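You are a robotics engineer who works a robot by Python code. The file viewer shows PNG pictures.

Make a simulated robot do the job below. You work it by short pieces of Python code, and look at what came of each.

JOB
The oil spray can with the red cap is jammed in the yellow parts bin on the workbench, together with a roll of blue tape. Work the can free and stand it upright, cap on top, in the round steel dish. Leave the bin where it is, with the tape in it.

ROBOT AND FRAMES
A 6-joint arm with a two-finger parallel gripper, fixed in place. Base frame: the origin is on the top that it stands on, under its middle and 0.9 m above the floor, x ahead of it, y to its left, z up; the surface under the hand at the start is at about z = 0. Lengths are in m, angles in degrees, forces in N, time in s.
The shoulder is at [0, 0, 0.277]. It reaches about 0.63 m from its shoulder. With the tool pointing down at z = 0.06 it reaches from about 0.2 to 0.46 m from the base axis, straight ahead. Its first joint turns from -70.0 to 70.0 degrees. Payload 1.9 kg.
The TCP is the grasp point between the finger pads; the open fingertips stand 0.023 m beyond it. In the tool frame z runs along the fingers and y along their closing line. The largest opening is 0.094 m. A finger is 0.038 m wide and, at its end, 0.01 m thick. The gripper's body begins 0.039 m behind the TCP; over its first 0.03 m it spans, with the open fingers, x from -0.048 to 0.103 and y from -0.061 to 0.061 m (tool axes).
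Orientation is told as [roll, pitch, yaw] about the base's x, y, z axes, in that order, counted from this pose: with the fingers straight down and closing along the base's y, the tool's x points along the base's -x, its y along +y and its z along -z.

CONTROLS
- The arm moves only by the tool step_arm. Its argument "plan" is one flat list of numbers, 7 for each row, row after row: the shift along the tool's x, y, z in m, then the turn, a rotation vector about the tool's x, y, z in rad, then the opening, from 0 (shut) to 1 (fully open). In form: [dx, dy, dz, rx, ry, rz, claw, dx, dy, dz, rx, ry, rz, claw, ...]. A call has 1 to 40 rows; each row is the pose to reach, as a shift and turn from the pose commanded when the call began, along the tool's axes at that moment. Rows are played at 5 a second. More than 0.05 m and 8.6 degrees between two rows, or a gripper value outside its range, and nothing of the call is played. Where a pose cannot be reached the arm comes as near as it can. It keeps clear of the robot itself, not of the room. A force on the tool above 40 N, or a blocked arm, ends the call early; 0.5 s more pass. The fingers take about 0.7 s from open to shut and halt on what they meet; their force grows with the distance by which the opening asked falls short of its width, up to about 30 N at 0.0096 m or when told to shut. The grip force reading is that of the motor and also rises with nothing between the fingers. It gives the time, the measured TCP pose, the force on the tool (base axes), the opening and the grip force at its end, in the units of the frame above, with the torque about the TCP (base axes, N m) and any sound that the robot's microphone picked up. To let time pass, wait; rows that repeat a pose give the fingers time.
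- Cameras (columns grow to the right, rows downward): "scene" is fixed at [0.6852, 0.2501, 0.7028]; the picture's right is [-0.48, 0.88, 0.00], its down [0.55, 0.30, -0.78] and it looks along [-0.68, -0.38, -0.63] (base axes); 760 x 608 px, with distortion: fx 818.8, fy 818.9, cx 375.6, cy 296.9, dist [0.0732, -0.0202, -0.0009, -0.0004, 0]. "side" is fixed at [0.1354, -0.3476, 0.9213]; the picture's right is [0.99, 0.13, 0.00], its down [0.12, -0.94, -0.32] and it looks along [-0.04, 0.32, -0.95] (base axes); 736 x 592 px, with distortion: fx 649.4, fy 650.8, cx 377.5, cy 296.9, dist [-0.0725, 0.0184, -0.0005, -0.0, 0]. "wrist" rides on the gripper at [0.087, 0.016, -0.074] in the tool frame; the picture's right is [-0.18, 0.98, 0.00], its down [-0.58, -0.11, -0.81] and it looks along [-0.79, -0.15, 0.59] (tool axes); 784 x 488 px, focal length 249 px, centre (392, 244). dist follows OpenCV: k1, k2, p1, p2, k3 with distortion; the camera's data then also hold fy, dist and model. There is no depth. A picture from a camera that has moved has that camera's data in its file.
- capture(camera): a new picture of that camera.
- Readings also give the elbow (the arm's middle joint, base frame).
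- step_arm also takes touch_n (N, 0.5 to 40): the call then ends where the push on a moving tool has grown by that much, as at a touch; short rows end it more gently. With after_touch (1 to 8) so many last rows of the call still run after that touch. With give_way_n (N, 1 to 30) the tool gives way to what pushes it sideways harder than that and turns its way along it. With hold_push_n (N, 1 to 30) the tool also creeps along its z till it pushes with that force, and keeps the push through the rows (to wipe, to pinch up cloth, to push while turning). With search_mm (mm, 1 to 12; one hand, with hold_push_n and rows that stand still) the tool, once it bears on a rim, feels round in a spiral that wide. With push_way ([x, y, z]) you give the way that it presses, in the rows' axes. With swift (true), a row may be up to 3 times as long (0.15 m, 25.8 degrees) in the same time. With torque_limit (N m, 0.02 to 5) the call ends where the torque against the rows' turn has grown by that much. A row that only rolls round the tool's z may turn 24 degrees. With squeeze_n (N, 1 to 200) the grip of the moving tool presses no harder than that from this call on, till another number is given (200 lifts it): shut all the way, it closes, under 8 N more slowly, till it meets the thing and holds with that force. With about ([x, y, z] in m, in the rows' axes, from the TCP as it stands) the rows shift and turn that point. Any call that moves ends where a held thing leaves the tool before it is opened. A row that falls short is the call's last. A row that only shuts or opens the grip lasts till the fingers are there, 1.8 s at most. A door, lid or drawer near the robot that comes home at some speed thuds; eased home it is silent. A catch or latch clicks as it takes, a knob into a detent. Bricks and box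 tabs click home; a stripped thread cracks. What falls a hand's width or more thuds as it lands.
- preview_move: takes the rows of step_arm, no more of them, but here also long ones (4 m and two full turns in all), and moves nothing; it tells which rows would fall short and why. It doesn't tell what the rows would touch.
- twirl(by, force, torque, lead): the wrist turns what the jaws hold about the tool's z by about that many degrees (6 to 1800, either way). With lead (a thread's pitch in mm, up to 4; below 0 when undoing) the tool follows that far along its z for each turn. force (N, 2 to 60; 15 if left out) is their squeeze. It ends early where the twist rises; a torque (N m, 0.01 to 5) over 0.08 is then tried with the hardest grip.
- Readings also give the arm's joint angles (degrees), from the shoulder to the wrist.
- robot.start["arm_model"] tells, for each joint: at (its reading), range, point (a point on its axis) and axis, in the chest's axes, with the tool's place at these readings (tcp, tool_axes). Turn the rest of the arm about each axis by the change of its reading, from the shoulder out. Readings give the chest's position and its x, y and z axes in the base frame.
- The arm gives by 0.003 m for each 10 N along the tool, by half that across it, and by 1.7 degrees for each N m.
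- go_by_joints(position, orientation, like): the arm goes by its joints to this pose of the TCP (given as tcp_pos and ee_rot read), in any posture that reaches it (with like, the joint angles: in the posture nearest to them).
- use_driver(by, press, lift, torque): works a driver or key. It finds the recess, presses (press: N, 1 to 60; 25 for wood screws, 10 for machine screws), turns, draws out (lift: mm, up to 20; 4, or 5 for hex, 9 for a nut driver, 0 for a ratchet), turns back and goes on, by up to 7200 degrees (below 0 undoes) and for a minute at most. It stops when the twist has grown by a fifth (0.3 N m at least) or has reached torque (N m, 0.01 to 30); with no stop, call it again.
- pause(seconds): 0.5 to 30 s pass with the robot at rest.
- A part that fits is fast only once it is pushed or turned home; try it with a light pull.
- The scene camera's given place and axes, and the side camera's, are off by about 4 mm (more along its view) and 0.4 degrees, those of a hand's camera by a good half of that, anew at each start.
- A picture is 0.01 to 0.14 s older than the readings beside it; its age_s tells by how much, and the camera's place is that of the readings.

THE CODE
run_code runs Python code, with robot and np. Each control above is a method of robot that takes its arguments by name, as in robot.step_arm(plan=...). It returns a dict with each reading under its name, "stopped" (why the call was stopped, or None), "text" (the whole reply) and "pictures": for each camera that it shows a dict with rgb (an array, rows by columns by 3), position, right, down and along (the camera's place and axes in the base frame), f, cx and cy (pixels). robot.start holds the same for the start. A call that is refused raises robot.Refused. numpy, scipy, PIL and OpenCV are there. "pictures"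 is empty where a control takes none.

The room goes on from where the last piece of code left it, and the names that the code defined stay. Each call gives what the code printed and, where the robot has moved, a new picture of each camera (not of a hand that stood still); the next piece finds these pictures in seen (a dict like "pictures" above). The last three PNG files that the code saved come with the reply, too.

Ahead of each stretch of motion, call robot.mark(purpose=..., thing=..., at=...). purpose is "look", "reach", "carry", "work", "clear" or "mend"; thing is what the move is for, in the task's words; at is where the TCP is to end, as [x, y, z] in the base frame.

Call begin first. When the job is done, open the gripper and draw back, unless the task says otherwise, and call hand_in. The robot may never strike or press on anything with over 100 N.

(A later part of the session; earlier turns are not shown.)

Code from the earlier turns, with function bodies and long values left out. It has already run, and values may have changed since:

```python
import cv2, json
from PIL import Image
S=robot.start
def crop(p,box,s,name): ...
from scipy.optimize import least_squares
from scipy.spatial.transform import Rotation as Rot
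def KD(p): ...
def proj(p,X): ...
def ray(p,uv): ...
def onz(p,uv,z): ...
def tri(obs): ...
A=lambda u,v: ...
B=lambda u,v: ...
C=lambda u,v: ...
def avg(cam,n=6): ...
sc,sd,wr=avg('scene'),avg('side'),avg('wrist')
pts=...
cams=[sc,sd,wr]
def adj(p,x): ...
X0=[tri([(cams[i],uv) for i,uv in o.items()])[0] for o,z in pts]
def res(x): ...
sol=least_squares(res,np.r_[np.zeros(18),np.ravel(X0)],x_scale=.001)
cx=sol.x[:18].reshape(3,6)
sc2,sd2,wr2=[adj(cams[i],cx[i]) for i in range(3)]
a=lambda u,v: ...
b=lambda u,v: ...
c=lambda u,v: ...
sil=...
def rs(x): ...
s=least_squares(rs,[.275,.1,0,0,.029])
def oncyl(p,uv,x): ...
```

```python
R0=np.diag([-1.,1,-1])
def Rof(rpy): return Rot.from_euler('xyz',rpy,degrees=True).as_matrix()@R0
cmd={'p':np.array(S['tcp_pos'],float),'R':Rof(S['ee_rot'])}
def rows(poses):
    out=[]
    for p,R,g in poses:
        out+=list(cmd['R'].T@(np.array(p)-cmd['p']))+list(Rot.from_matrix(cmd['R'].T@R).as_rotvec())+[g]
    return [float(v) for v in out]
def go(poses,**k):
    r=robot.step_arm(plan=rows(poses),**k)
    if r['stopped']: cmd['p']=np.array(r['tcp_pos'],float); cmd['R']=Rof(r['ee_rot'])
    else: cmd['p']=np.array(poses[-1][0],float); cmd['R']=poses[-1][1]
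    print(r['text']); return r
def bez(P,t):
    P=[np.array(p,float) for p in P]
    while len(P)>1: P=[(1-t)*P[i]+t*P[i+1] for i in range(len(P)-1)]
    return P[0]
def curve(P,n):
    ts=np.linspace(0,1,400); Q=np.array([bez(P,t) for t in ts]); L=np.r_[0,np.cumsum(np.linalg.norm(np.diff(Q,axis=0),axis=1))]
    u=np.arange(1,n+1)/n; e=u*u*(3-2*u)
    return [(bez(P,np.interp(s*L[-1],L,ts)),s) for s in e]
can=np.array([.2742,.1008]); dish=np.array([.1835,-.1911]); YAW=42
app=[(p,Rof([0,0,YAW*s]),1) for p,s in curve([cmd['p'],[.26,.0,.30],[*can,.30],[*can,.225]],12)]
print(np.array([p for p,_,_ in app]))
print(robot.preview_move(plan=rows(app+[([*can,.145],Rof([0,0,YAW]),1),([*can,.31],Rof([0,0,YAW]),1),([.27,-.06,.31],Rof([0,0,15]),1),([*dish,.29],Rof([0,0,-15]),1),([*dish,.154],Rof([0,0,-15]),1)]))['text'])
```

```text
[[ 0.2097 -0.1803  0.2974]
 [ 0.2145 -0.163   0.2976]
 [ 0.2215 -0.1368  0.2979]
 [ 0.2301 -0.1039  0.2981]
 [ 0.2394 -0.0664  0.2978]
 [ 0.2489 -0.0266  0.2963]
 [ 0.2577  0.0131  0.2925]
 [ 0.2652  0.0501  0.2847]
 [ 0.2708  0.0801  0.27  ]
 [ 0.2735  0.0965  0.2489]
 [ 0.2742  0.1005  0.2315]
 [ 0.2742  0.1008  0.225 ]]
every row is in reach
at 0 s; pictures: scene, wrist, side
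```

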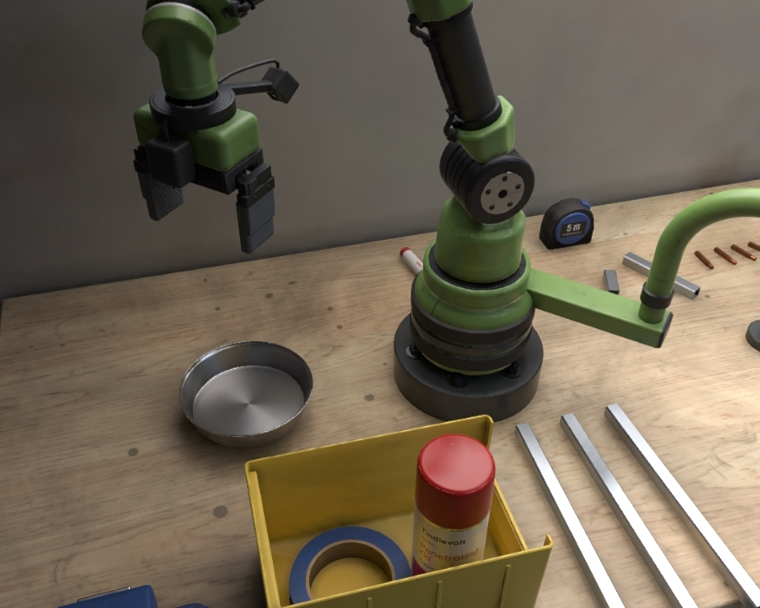

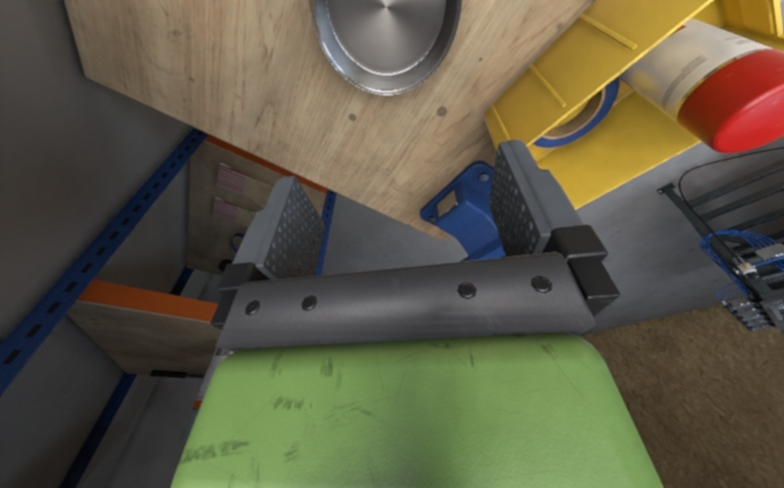

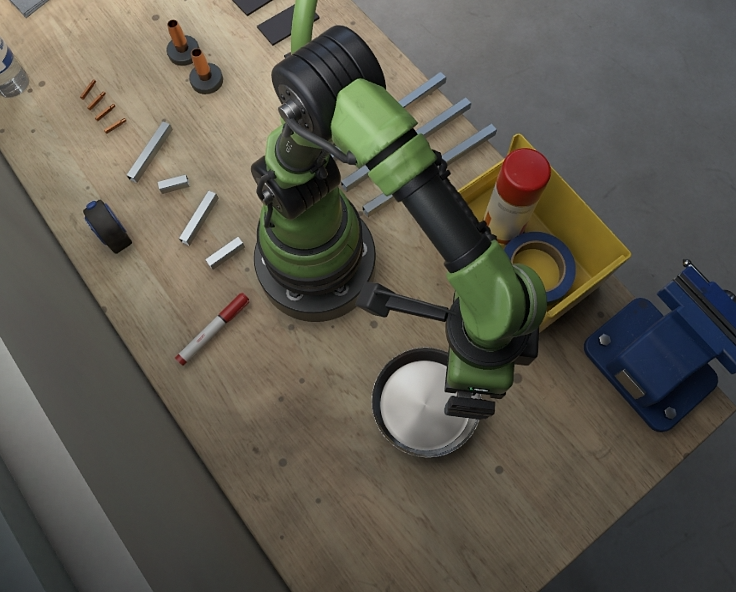

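```python
robot.mark(purpose='reach',thing='oil spray can',at=[float(can[0]),float(can[1]),.145])
r=go(app)
def shots(n=4):
    return adj(avg('scene',n),cx[0]),adj(avg('side',n),cx[1]),avg('wrist',n)
s1,d1,w1=shots()
def overlay(p,circles,box,s,name):
    im=np.array(Image.fromarray(p['rgb']).crop(box).resize(((box[2]-box[0])*s,(box[3]-box[1])*s),Image.BICUBIC))
    for c0,rad in circles:
        t=np.linspace(0,2*np.pi,60); X=np.array(c0)+rad*np.c_[np.cos(t),np.sin(t),0*t]
        for u,v in (proj(p,X)-box[:2]+.5)*s: cv2.circle(im,(int(u),int(v)),1,(0,255,255),-1)
    Image.fromarray(im).save(name)
cc=[([*can,.177],.031),([*can,.133],.032),([*can,.003],.032)]
overlay(w1,cc,(200,0,620,300),3,'a.png')
```

```text
t: 3.0
tcp_pos: [0.2759, 0.0996, 0.2246]
ee_rot: [0.0, 0.1, 42.2]
force: [0.0, 0.3, -0.7]
torque: [0.01, -0.01, -0.01]
width: 0.094
grasp_force: 0.1
joint angles: [-20.1, 23.1, 0.0, 107.4, -15.6, 58.0, -37.4]
elbow: [0.1148, 0.0409, 0.5057]
joints allow a turn about the tool's z of: [210.0, -130.0]
chest position: [-0.0, -0.0009, 0.2773]
chest axes: [[1.0, 0.0, 0.0], [0.0, 1.0, 0.0], [0.0, 0.0, 1.0]]
at 3 s; pictures: scene, wrist, side, a.png
```

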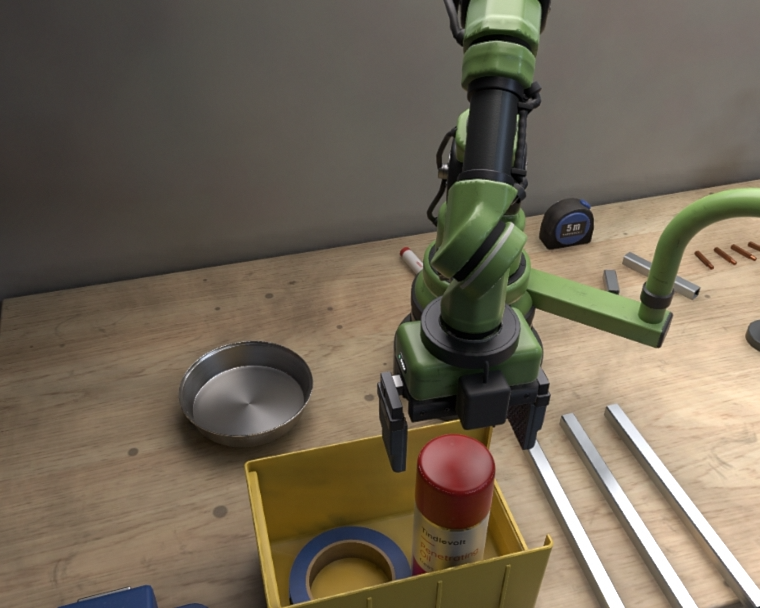

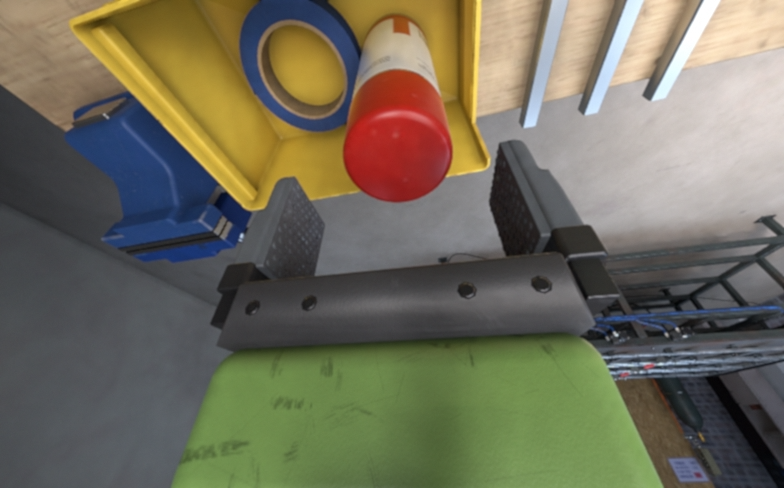

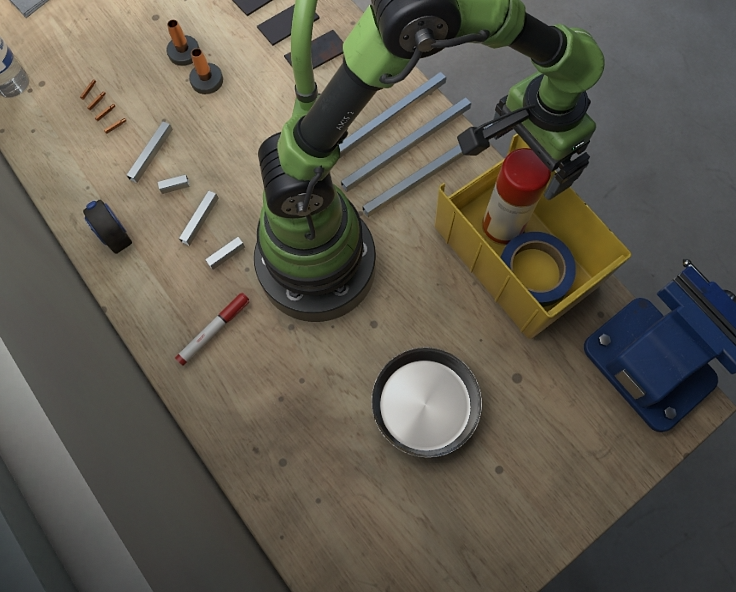

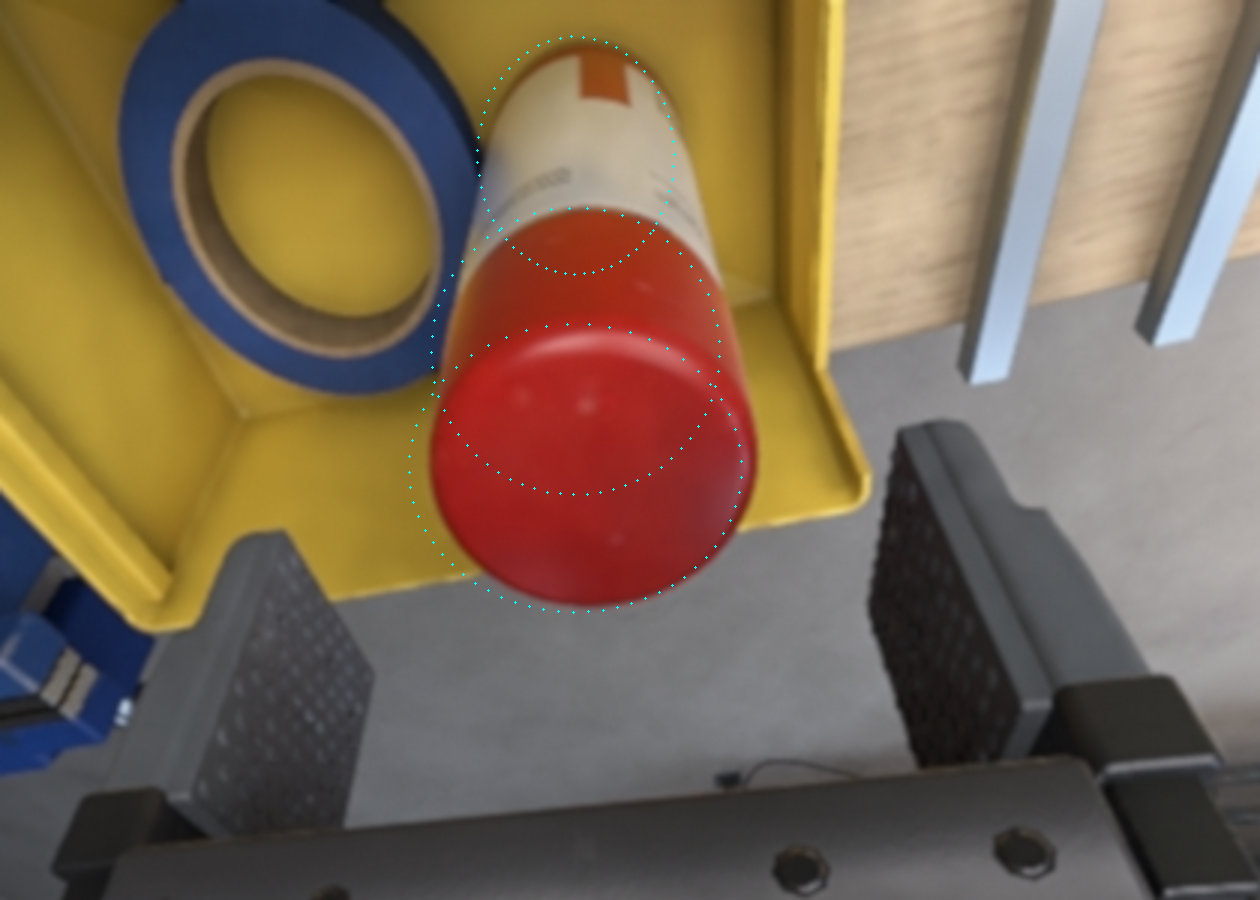

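```python
Rt=Rof(r['ee_rot']); pt=np.array(r['tcp_pos'])
def marks(p,X,box,s,name):
    im=np.array(Image.fromarray(p['rgb']).crop(box).resize(((box[2]-box[0])*s,(box[3]-box[1])*s),Image.BICUBIC))
    for u,v in (proj(p,X)-box[:2]+.5)*s: cv2.circle(im,(int(u),int(v)),3,(0,255,255),-1)
    Image.fromarray(im).save(name)
F=np.array([pt+Rt@[x,y,z] for x in(-.019,0,.019) for y in(-.047,.047) for z in (.023,0,-.02)])
marks(w1,F,(220,90,620,330),4,'a.png')
marks(s1,F,(360,340,570,540),5,'b.png')
marks(d1,F,(425,110,650,345),5,'c.png')
print(w1['position'],Rt.T@(w1['position']-pt))
```

```text
[0.2    0.0557 0.2977] [ 0.0858  0.0185 -0.073 ]
at 3 s; pictures: a.png, b.png, c.png
```

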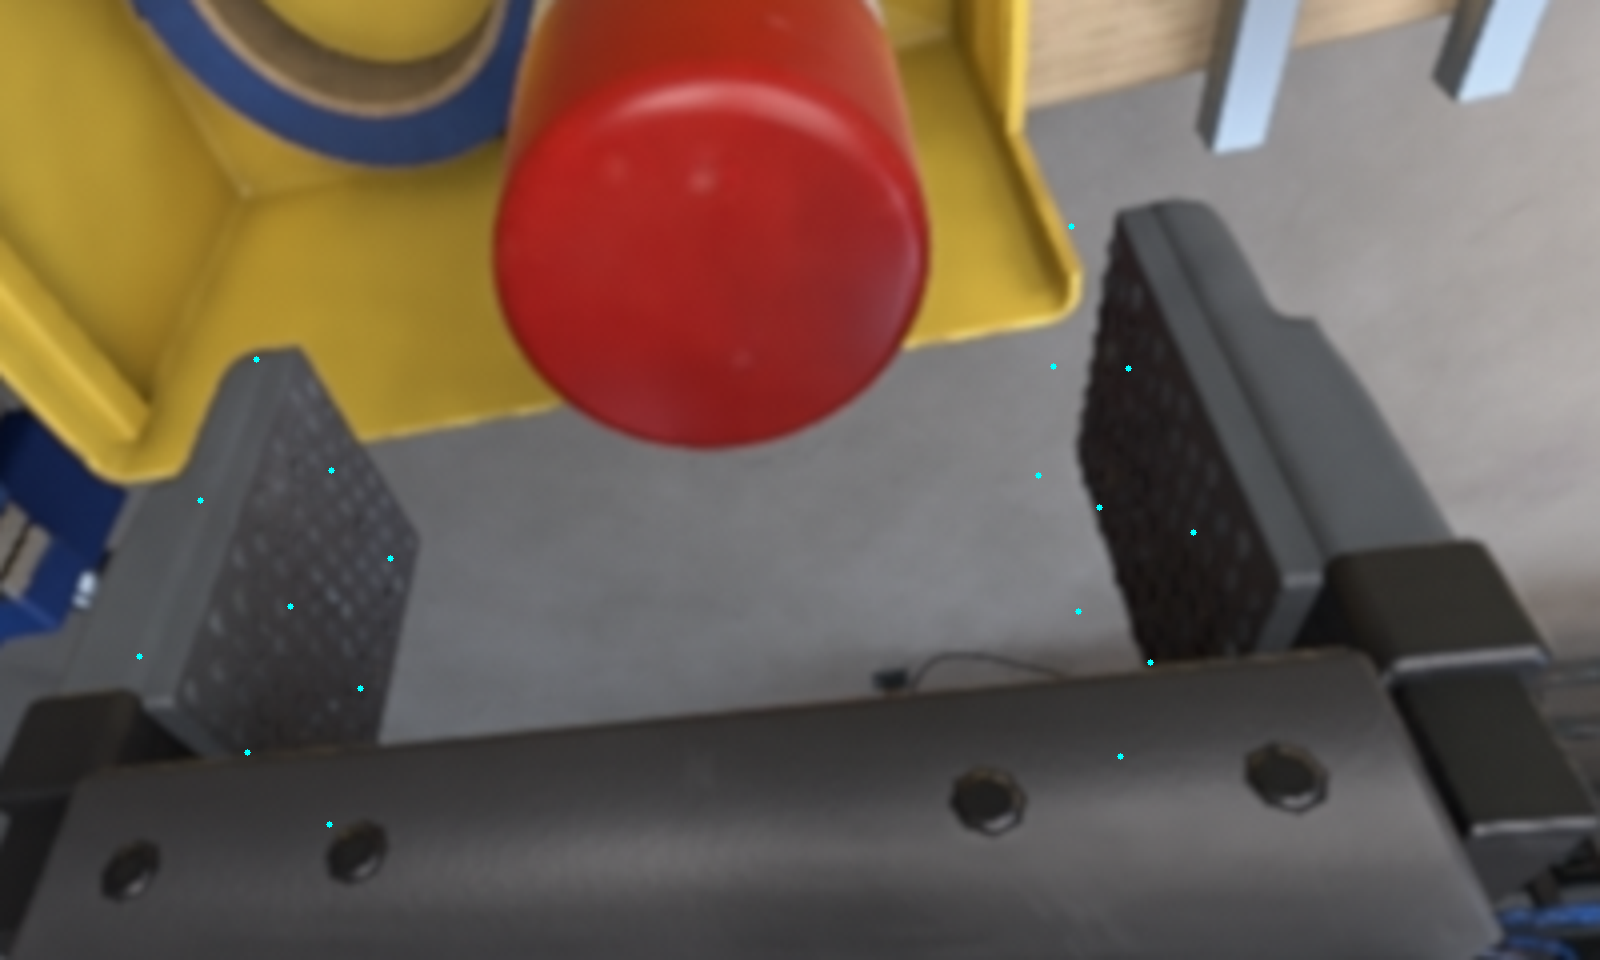

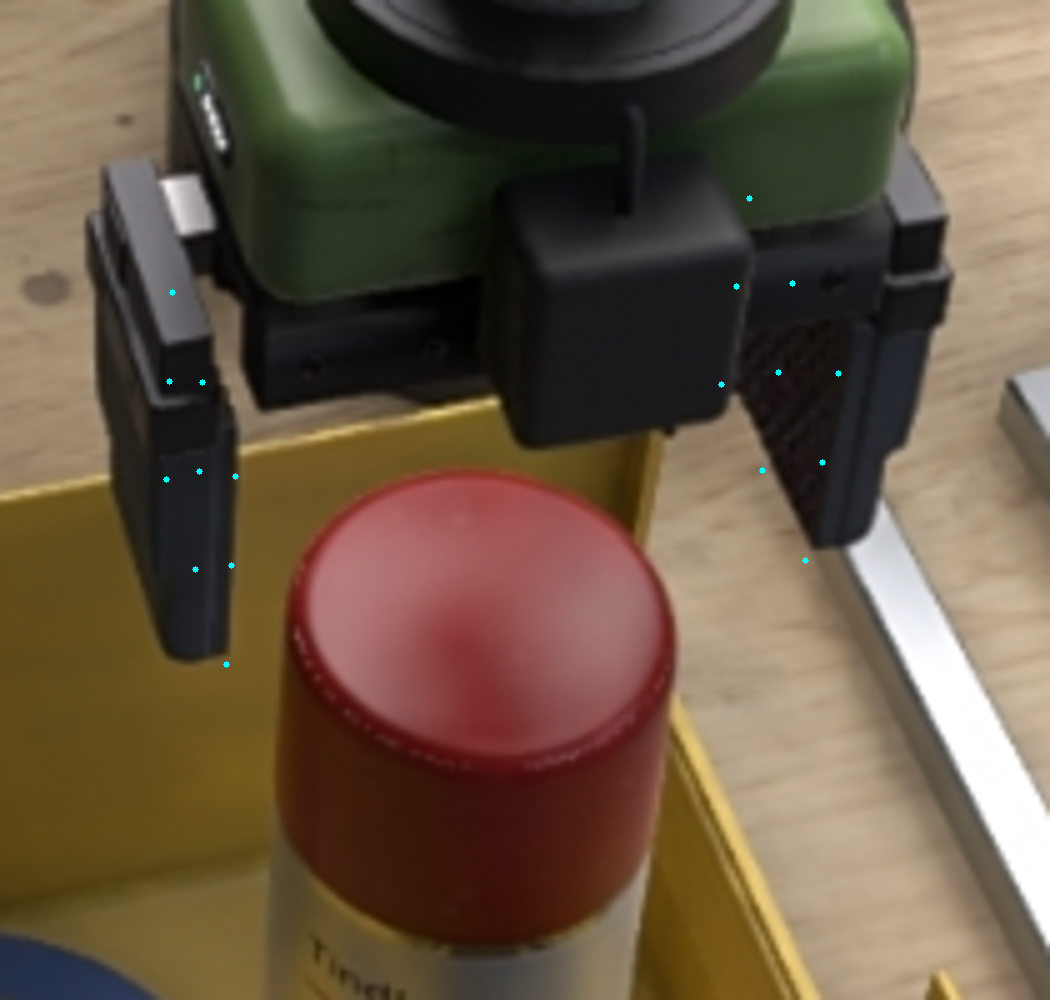

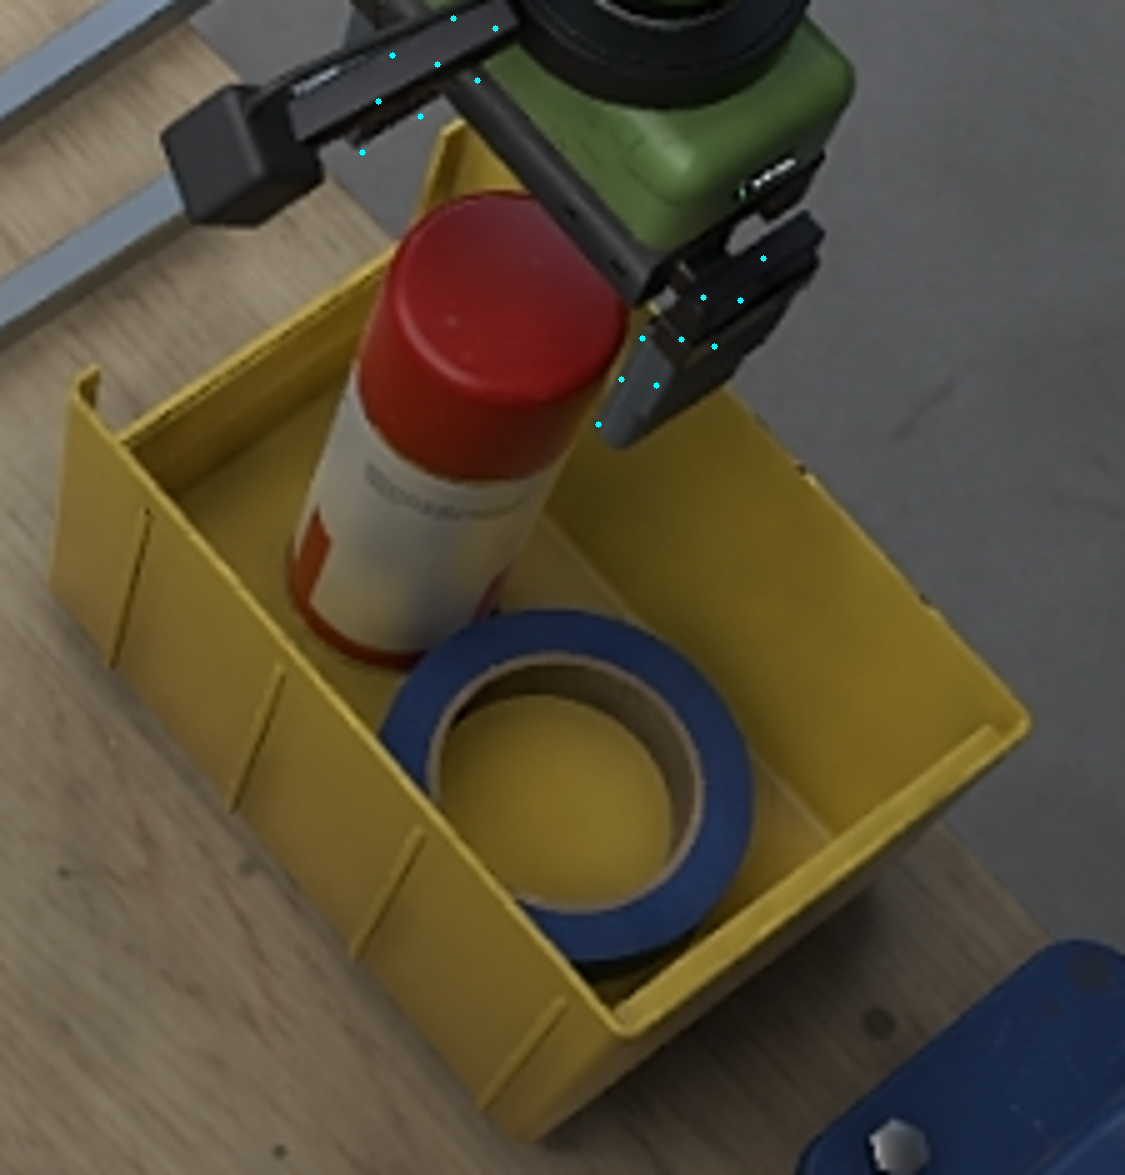

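```python
Rg=Rof([0,0,YAW]); ZG=.1455
pl=[([*can,z],Rg,g) for z,g in [(.215,1),(.195,1),(.172,1),(.155,1),(.148,.95),(ZG,.88),(ZG,0)]]
r=go(pl)
s2,d2,w2=shots()
crop(s2,(330,400,580,608),4,'a.png')
```

```text
t: 5.5
tcp_pos: [0.2762, 0.1021, 0.1472]
ee_rot: [-0.1, -0.1, 42.1]
force: [0.0, 0.0, 0.3]
torque: [-0.02, 0.02, -0.01]
width: 0.0655
grasp_force: 30.0
joint angles: [-20.2, 35.2, 0.0, 113.9, -9.3, 35.8, -30.9]
elbow: [0.1563, 0.0573, 0.4744]
joints allow a turn about the tool's z of: [200.0, -140.0]
chest position: [-0.0, -0.0009, 0.2773]
chest axes: [[1.0, 0.0, 0.0], [0.0, 1.0, 0.0], [0.0, 0.0, 1.0]]
at 6 s; pictures: scene, wrist, side, a.png
```

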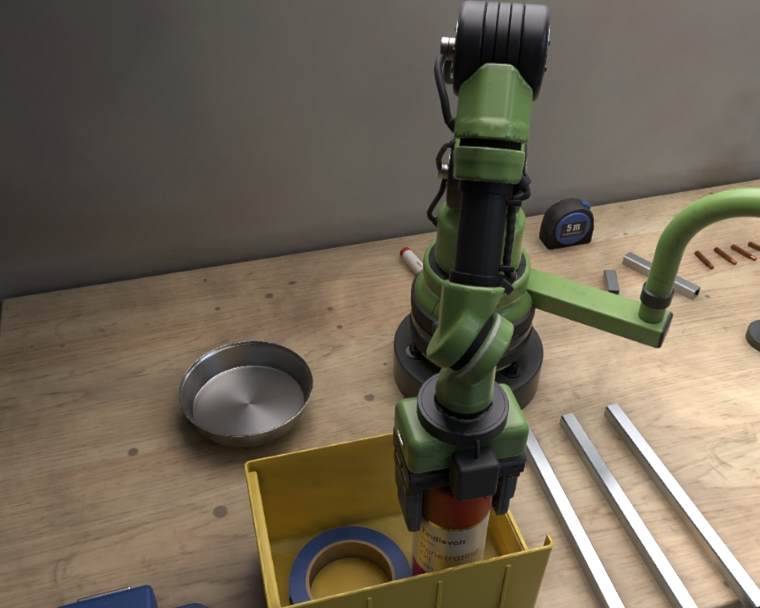

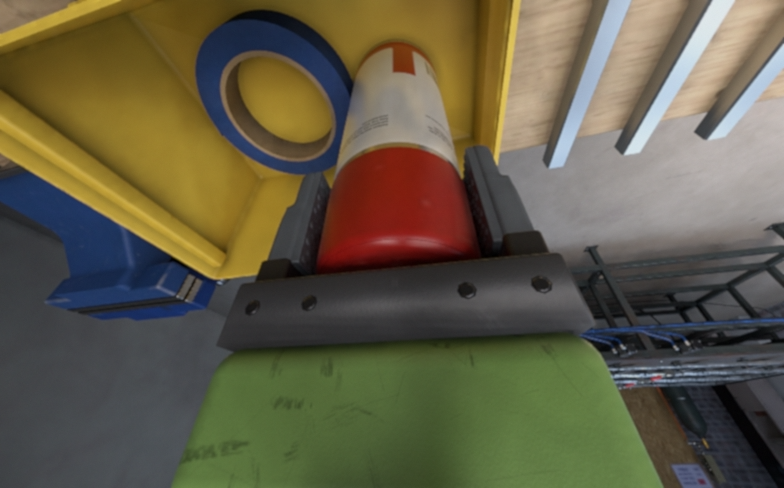

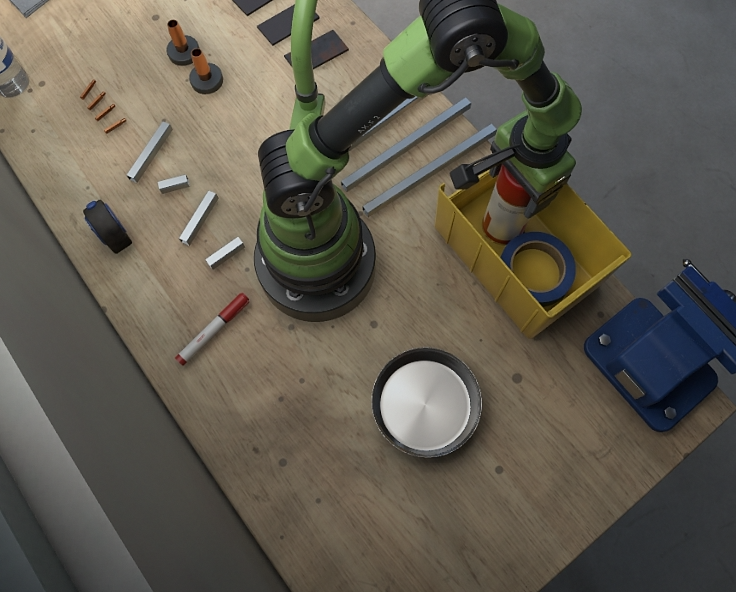

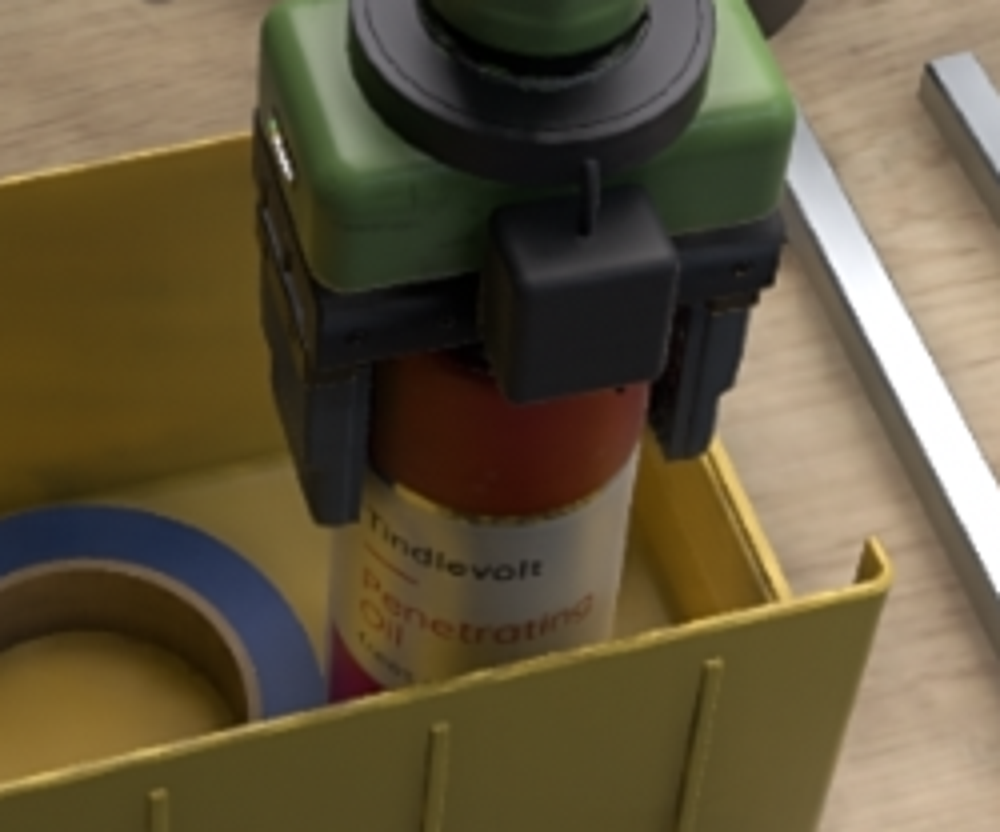

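```python
robot.mark(purpose='work',thing='oil spray can',at=[float(can[0]),float(can[1]),ZG+.012])
r=go([([*can,ZG+d],Rg,0) for d in (.002,.005,.008,.012)],touch_n=12)
s3,d3,w3=shots()
def pair(p,q,box,s,name):
    ims=[Image.fromarray(x['rgb']).crop(box).resize(((box[2]-box[0])*s,(box[3]-box[1])*s),Image.BICUBIC) for x in(p,q)]
    Image.fromarray(np.hstack([np.array(i) for i in ims])).save(name)
pair(s2,s3,(230,400,580,608),3,'a.png'); pair(d2,d3,(425,110,650,345),4,'b.png'); pair(w2,w3,(170,0,560,290),2,'c.png')
```

```text
t: 6.8
tcp_pos: [0.2745, 0.1023, 0.1576]
ee_rot: [-0.1, -0.1, 42.1]
force: [0.3, 0.5, -3.0]
torque: [0.03, -0.01, 0.01]
width: 0.0655
grasp_force: 30.1
joint angles: [-20.2, 33.0, 0.0, 113.5, -10.1, 38.9, -31.7]
elbow: [0.1497, 0.0566, 0.4795]
joints allow a turn about the tool's z of: [200.0, -140.0]
chest position: [-0.0, -0.0009, 0.2773]
chest axes: [[1.0, 0.0, 0.0], [0.0, 1.0, 0.0], [0.0, 0.0, 1.0]]
at 7 s; pictures: scene, wrist, side, b.png, c.png
```

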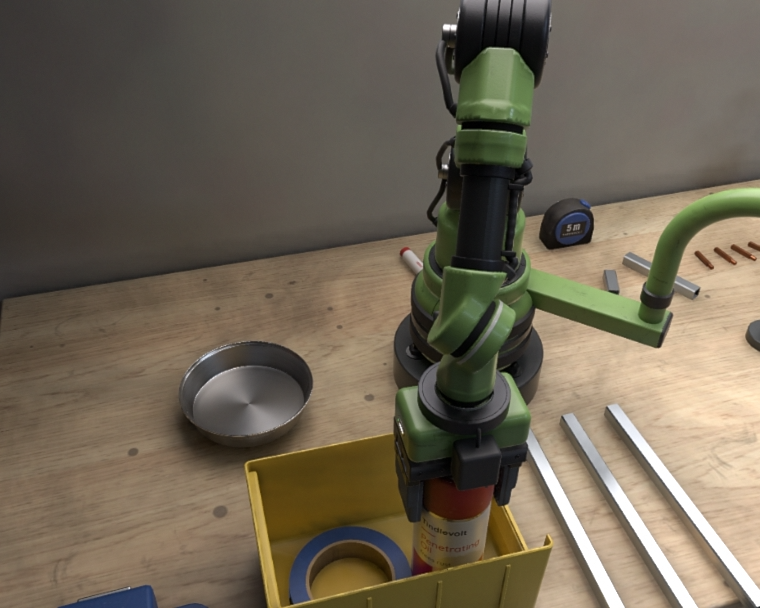

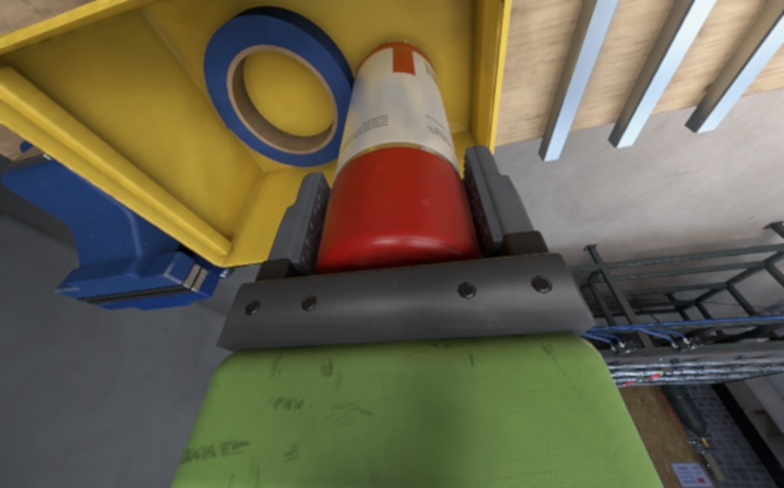

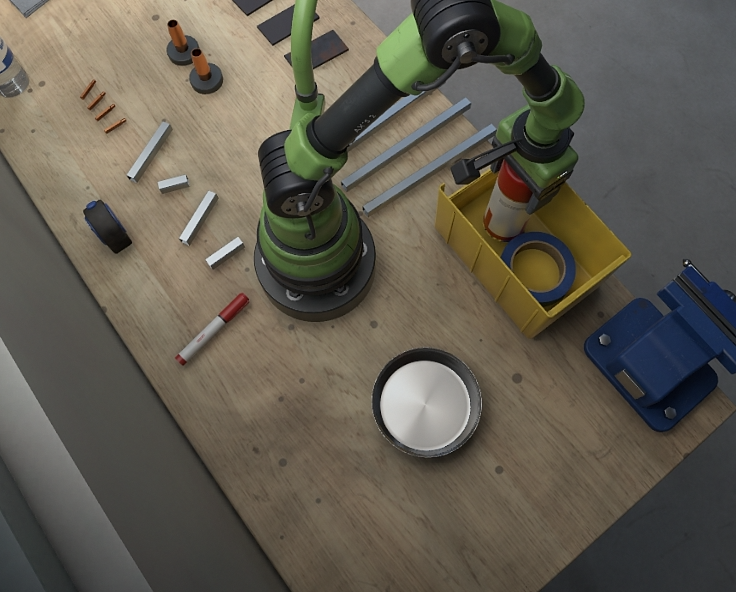

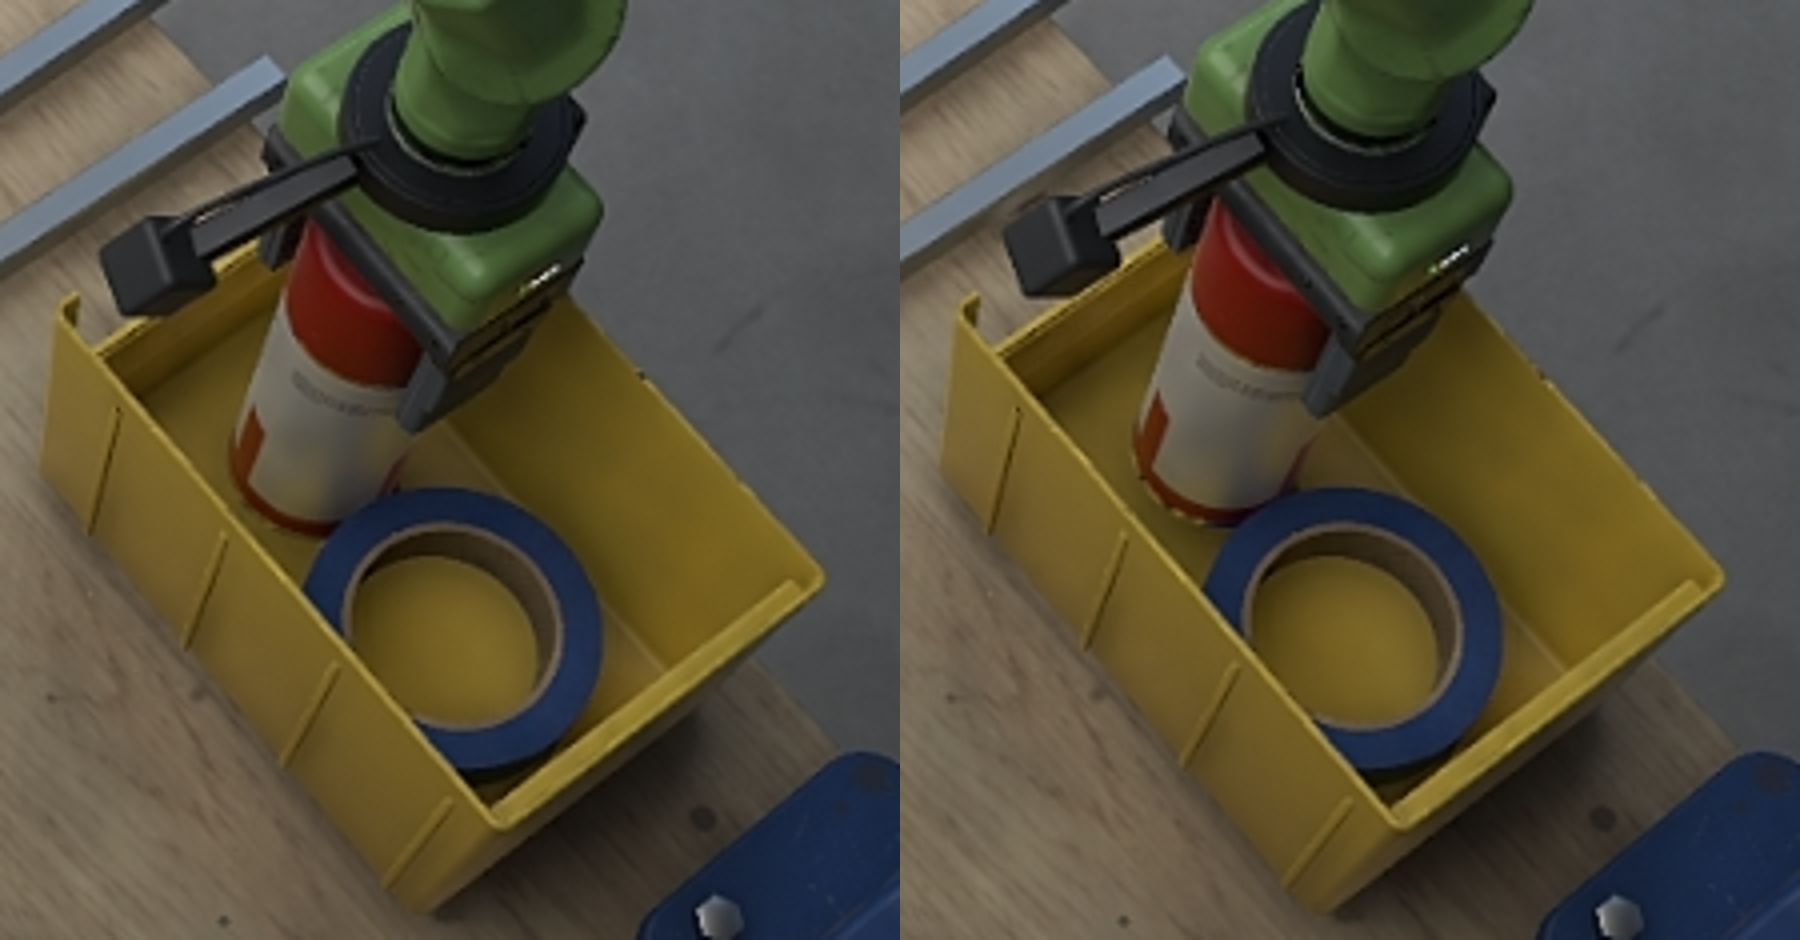

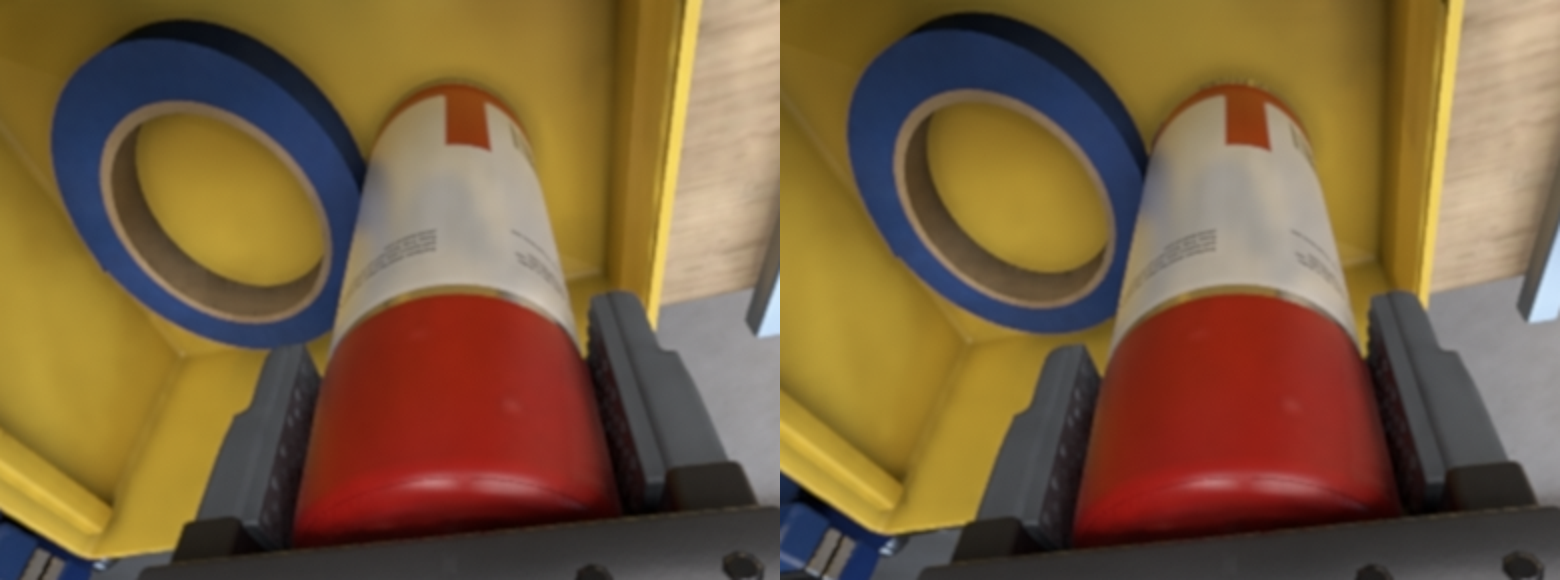

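```python
from scipy.interpolate import BSpline
def spline(P,n,k=3):
    P=np.array(P,float); m=len(P); t=np.r_[[0]*k,np.linspace(0,1,m-k+1),[1]*k]; sp=BSpline(t,P,k)
    ts=np.linspace(0,1,1000); Q=sp(ts); L=np.r_[0,np.cumsum(np.linalg.norm(np.diff(Q,axis=0),axis=1))]
    u=(np.arange(n)+.5)/n; v=np.minimum(1,np.minimum(u/.22,(1-u)/.22)); e=np.cumsum(v)/v.sum()
    return sp(np.interp(e*L[-1],L,ts)),Q
off=can+np.array([-.004,.003])
pts_,Q=spline([cmd['p'],[*off,.18],[*off,.27],[*off,.308],[.262,.04,.308],[.225,-.10,.308],[*dish,.29],[*dish,.22],[*dish,.166]],22)
poly=np.array([(0.3253,-0.0782),(0.1641,0.0865),(0.2704,0.1881),(0.4294,0.0224)])
def clr(p):
    d=min(np.linalg.norm(p[:2]-(a_+np.clip((p[:2]-a_)@(b_-a_)/((b_-a_)@(b_-a_)),0,1)*(b_-a_))) for a_,b_ in zip(poly,np.roll(poly,1,0)))
    return d-.033,p[2]-.1435-.125
az0=np.degrees(np.arctan2(off[1],off[0])); az1=np.degrees(np.arctan2(dish[1],dish[0]))
YD=-15
car=[]
for p in pts_:
    s_=np.clip((np.degrees(np.arctan2(p[1],p[0]))-az0)/(az1-az0),0,1) if p[1]<.095 else 0
    y=YAW+(YD-YAW)*s_; car.append((p,Rof([0,0,y]),0)); print(p,round(y,1),np.round(clr(p),3))
print(robot.preview_move(plan=rows(car))['text'])
overlay(d3,[([*dish,.012],.062),([*dish,.042],.074),([*dish,.012],.001)],(360,335,500,470),6,'a.png')
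```

```text
[0.2737 0.1012 0.1607] 42 [ 0.025 -0.108]
[0.2725 0.1021 0.1706] 42 [ 0.025 -0.098]
[0.2713 0.1029 0.187 ] 42 [ 0.025 -0.081]
[0.2705 0.1036 0.2102] 42 [ 0.025 -0.058]
[0.2702 0.1038 0.2399] 42 [ 0.026 -0.029]
[0.2702 0.1037 0.272 ] 42 [0.026 0.003]
[0.2689 0.094  0.3011] 40.5 [0.033 0.033]
[0.2644 0.0633 0.3075] 35.6 [0.022 0.039]
[0.2582 0.0319 0.308 ] 30.1 [-0.004  0.039]
[0.2509 0.0007 0.308 ] 24.3 [-0.031  0.039]
[ 0.2429 -0.0303  0.3076] 18.1 [-0.008  0.039]
[ 0.2341 -0.061   0.3068] 11.8 [0.02  0.038]
[ 0.2244 -0.0915  0.305 ] 5.3 [0.048 0.037]
[ 0.2135 -0.1214  0.3016] -1.0 [0.077 0.033]
[ 0.2018 -0.1502  0.2941] -6.9 [0.106 0.026]
[ 0.191  -0.1747  0.2771] -11.8 [0.13  0.009]
[ 0.1854 -0.1869  0.2484] -14.2 [ 0.143 -0.02 ]
[ 0.1839 -0.1903  0.2189] -14.9 [ 0.146 -0.05 ]
[ 0.1836 -0.191   0.1958] -15.0 [ 0.147 -0.073]
[ 0.1835 -0.1911  0.1792] -15.0 [ 0.147 -0.089]
[ 0.1835 -0.1911  0.1693] -15.0 [ 0.147 -0.099]
[ 0.1835 -0.1911  0.166 ] -15.0 [ 0.147 -0.102]
every row is in reach
at 7 s; pictures: scene, wrist, side, a.png
```

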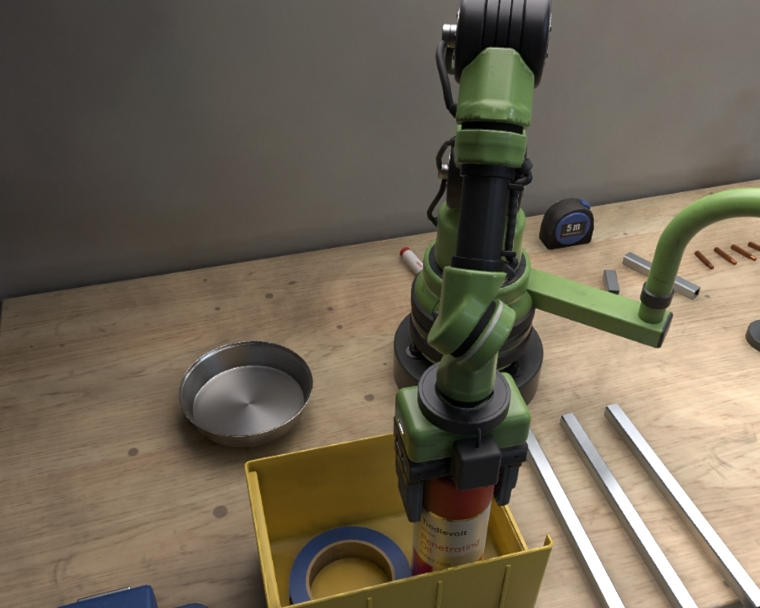

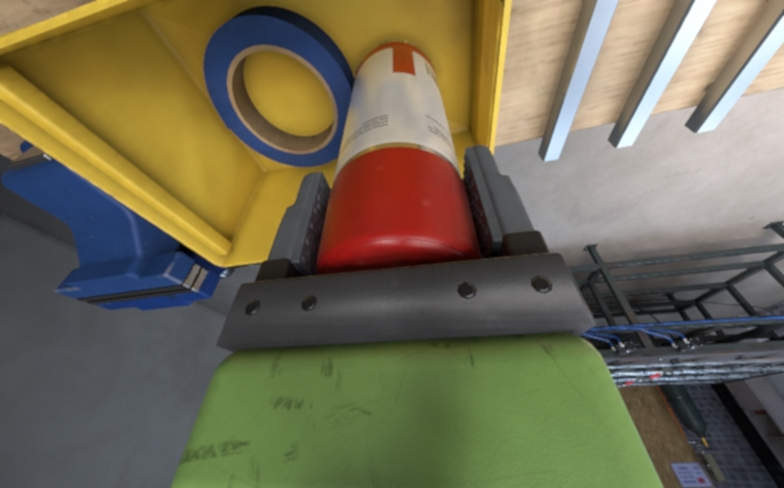

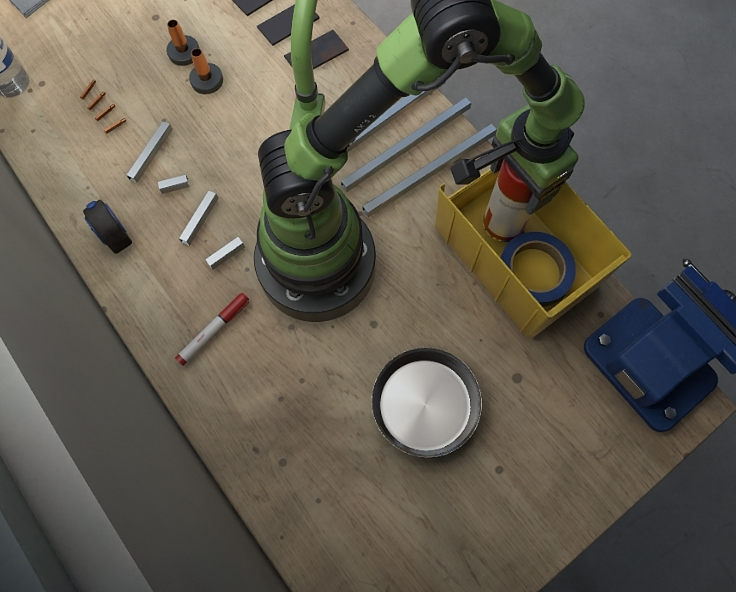

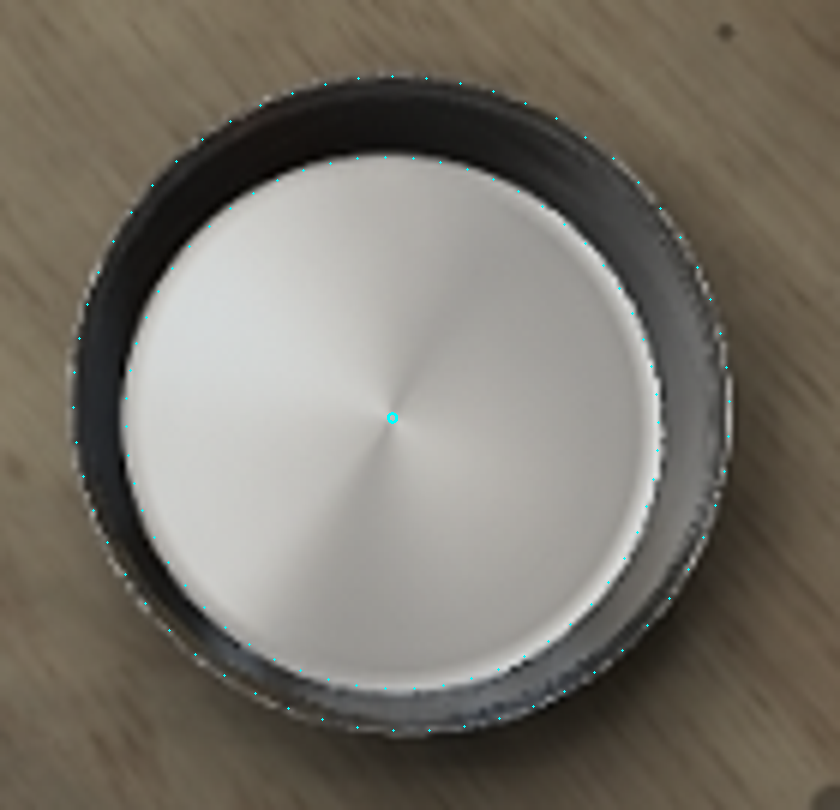

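```python
robot.mark(purpose='carry',thing='oil spray can',at=[float(dish[0]),float(dish[1]),.155])
r=go(car)
s4,d4,w4=shots()
overlay(s4,[([*dish,.0235],.0325),([*dish,.1535],.0325)],(140,200,340,460),4,'a.png')
pair(w3,w4,(220,0,600,290),2,'c.png')
```

```text
t: 11.6
tcp_pos: [0.1845, -0.19, 0.166]
ee_rot: [0.0, 0.3, -14.8]
force: [-0.8, -0.7, -2.1]
torque: [-0.01, 0.0, 0.01]
width: 0.0655
grasp_force: 29.8
joint angles: [46.0, 27.6, 0.0, 121.4, -9.6, 36.0, -40.0]
elbow: [0.1011, -0.1015, 0.4916]
joints allow a turn about the tool's z of: [210.0, -130.0]
chest position: [-0.0, -0.0009, 0.2773]
chest axes: [[1.0, 0.0, 0.0], [0.0, 1.0, 0.0], [0.0, 0.0, 1.0]]
at 12 s; pictures: scene, wrist, side, a.png, c.png
```

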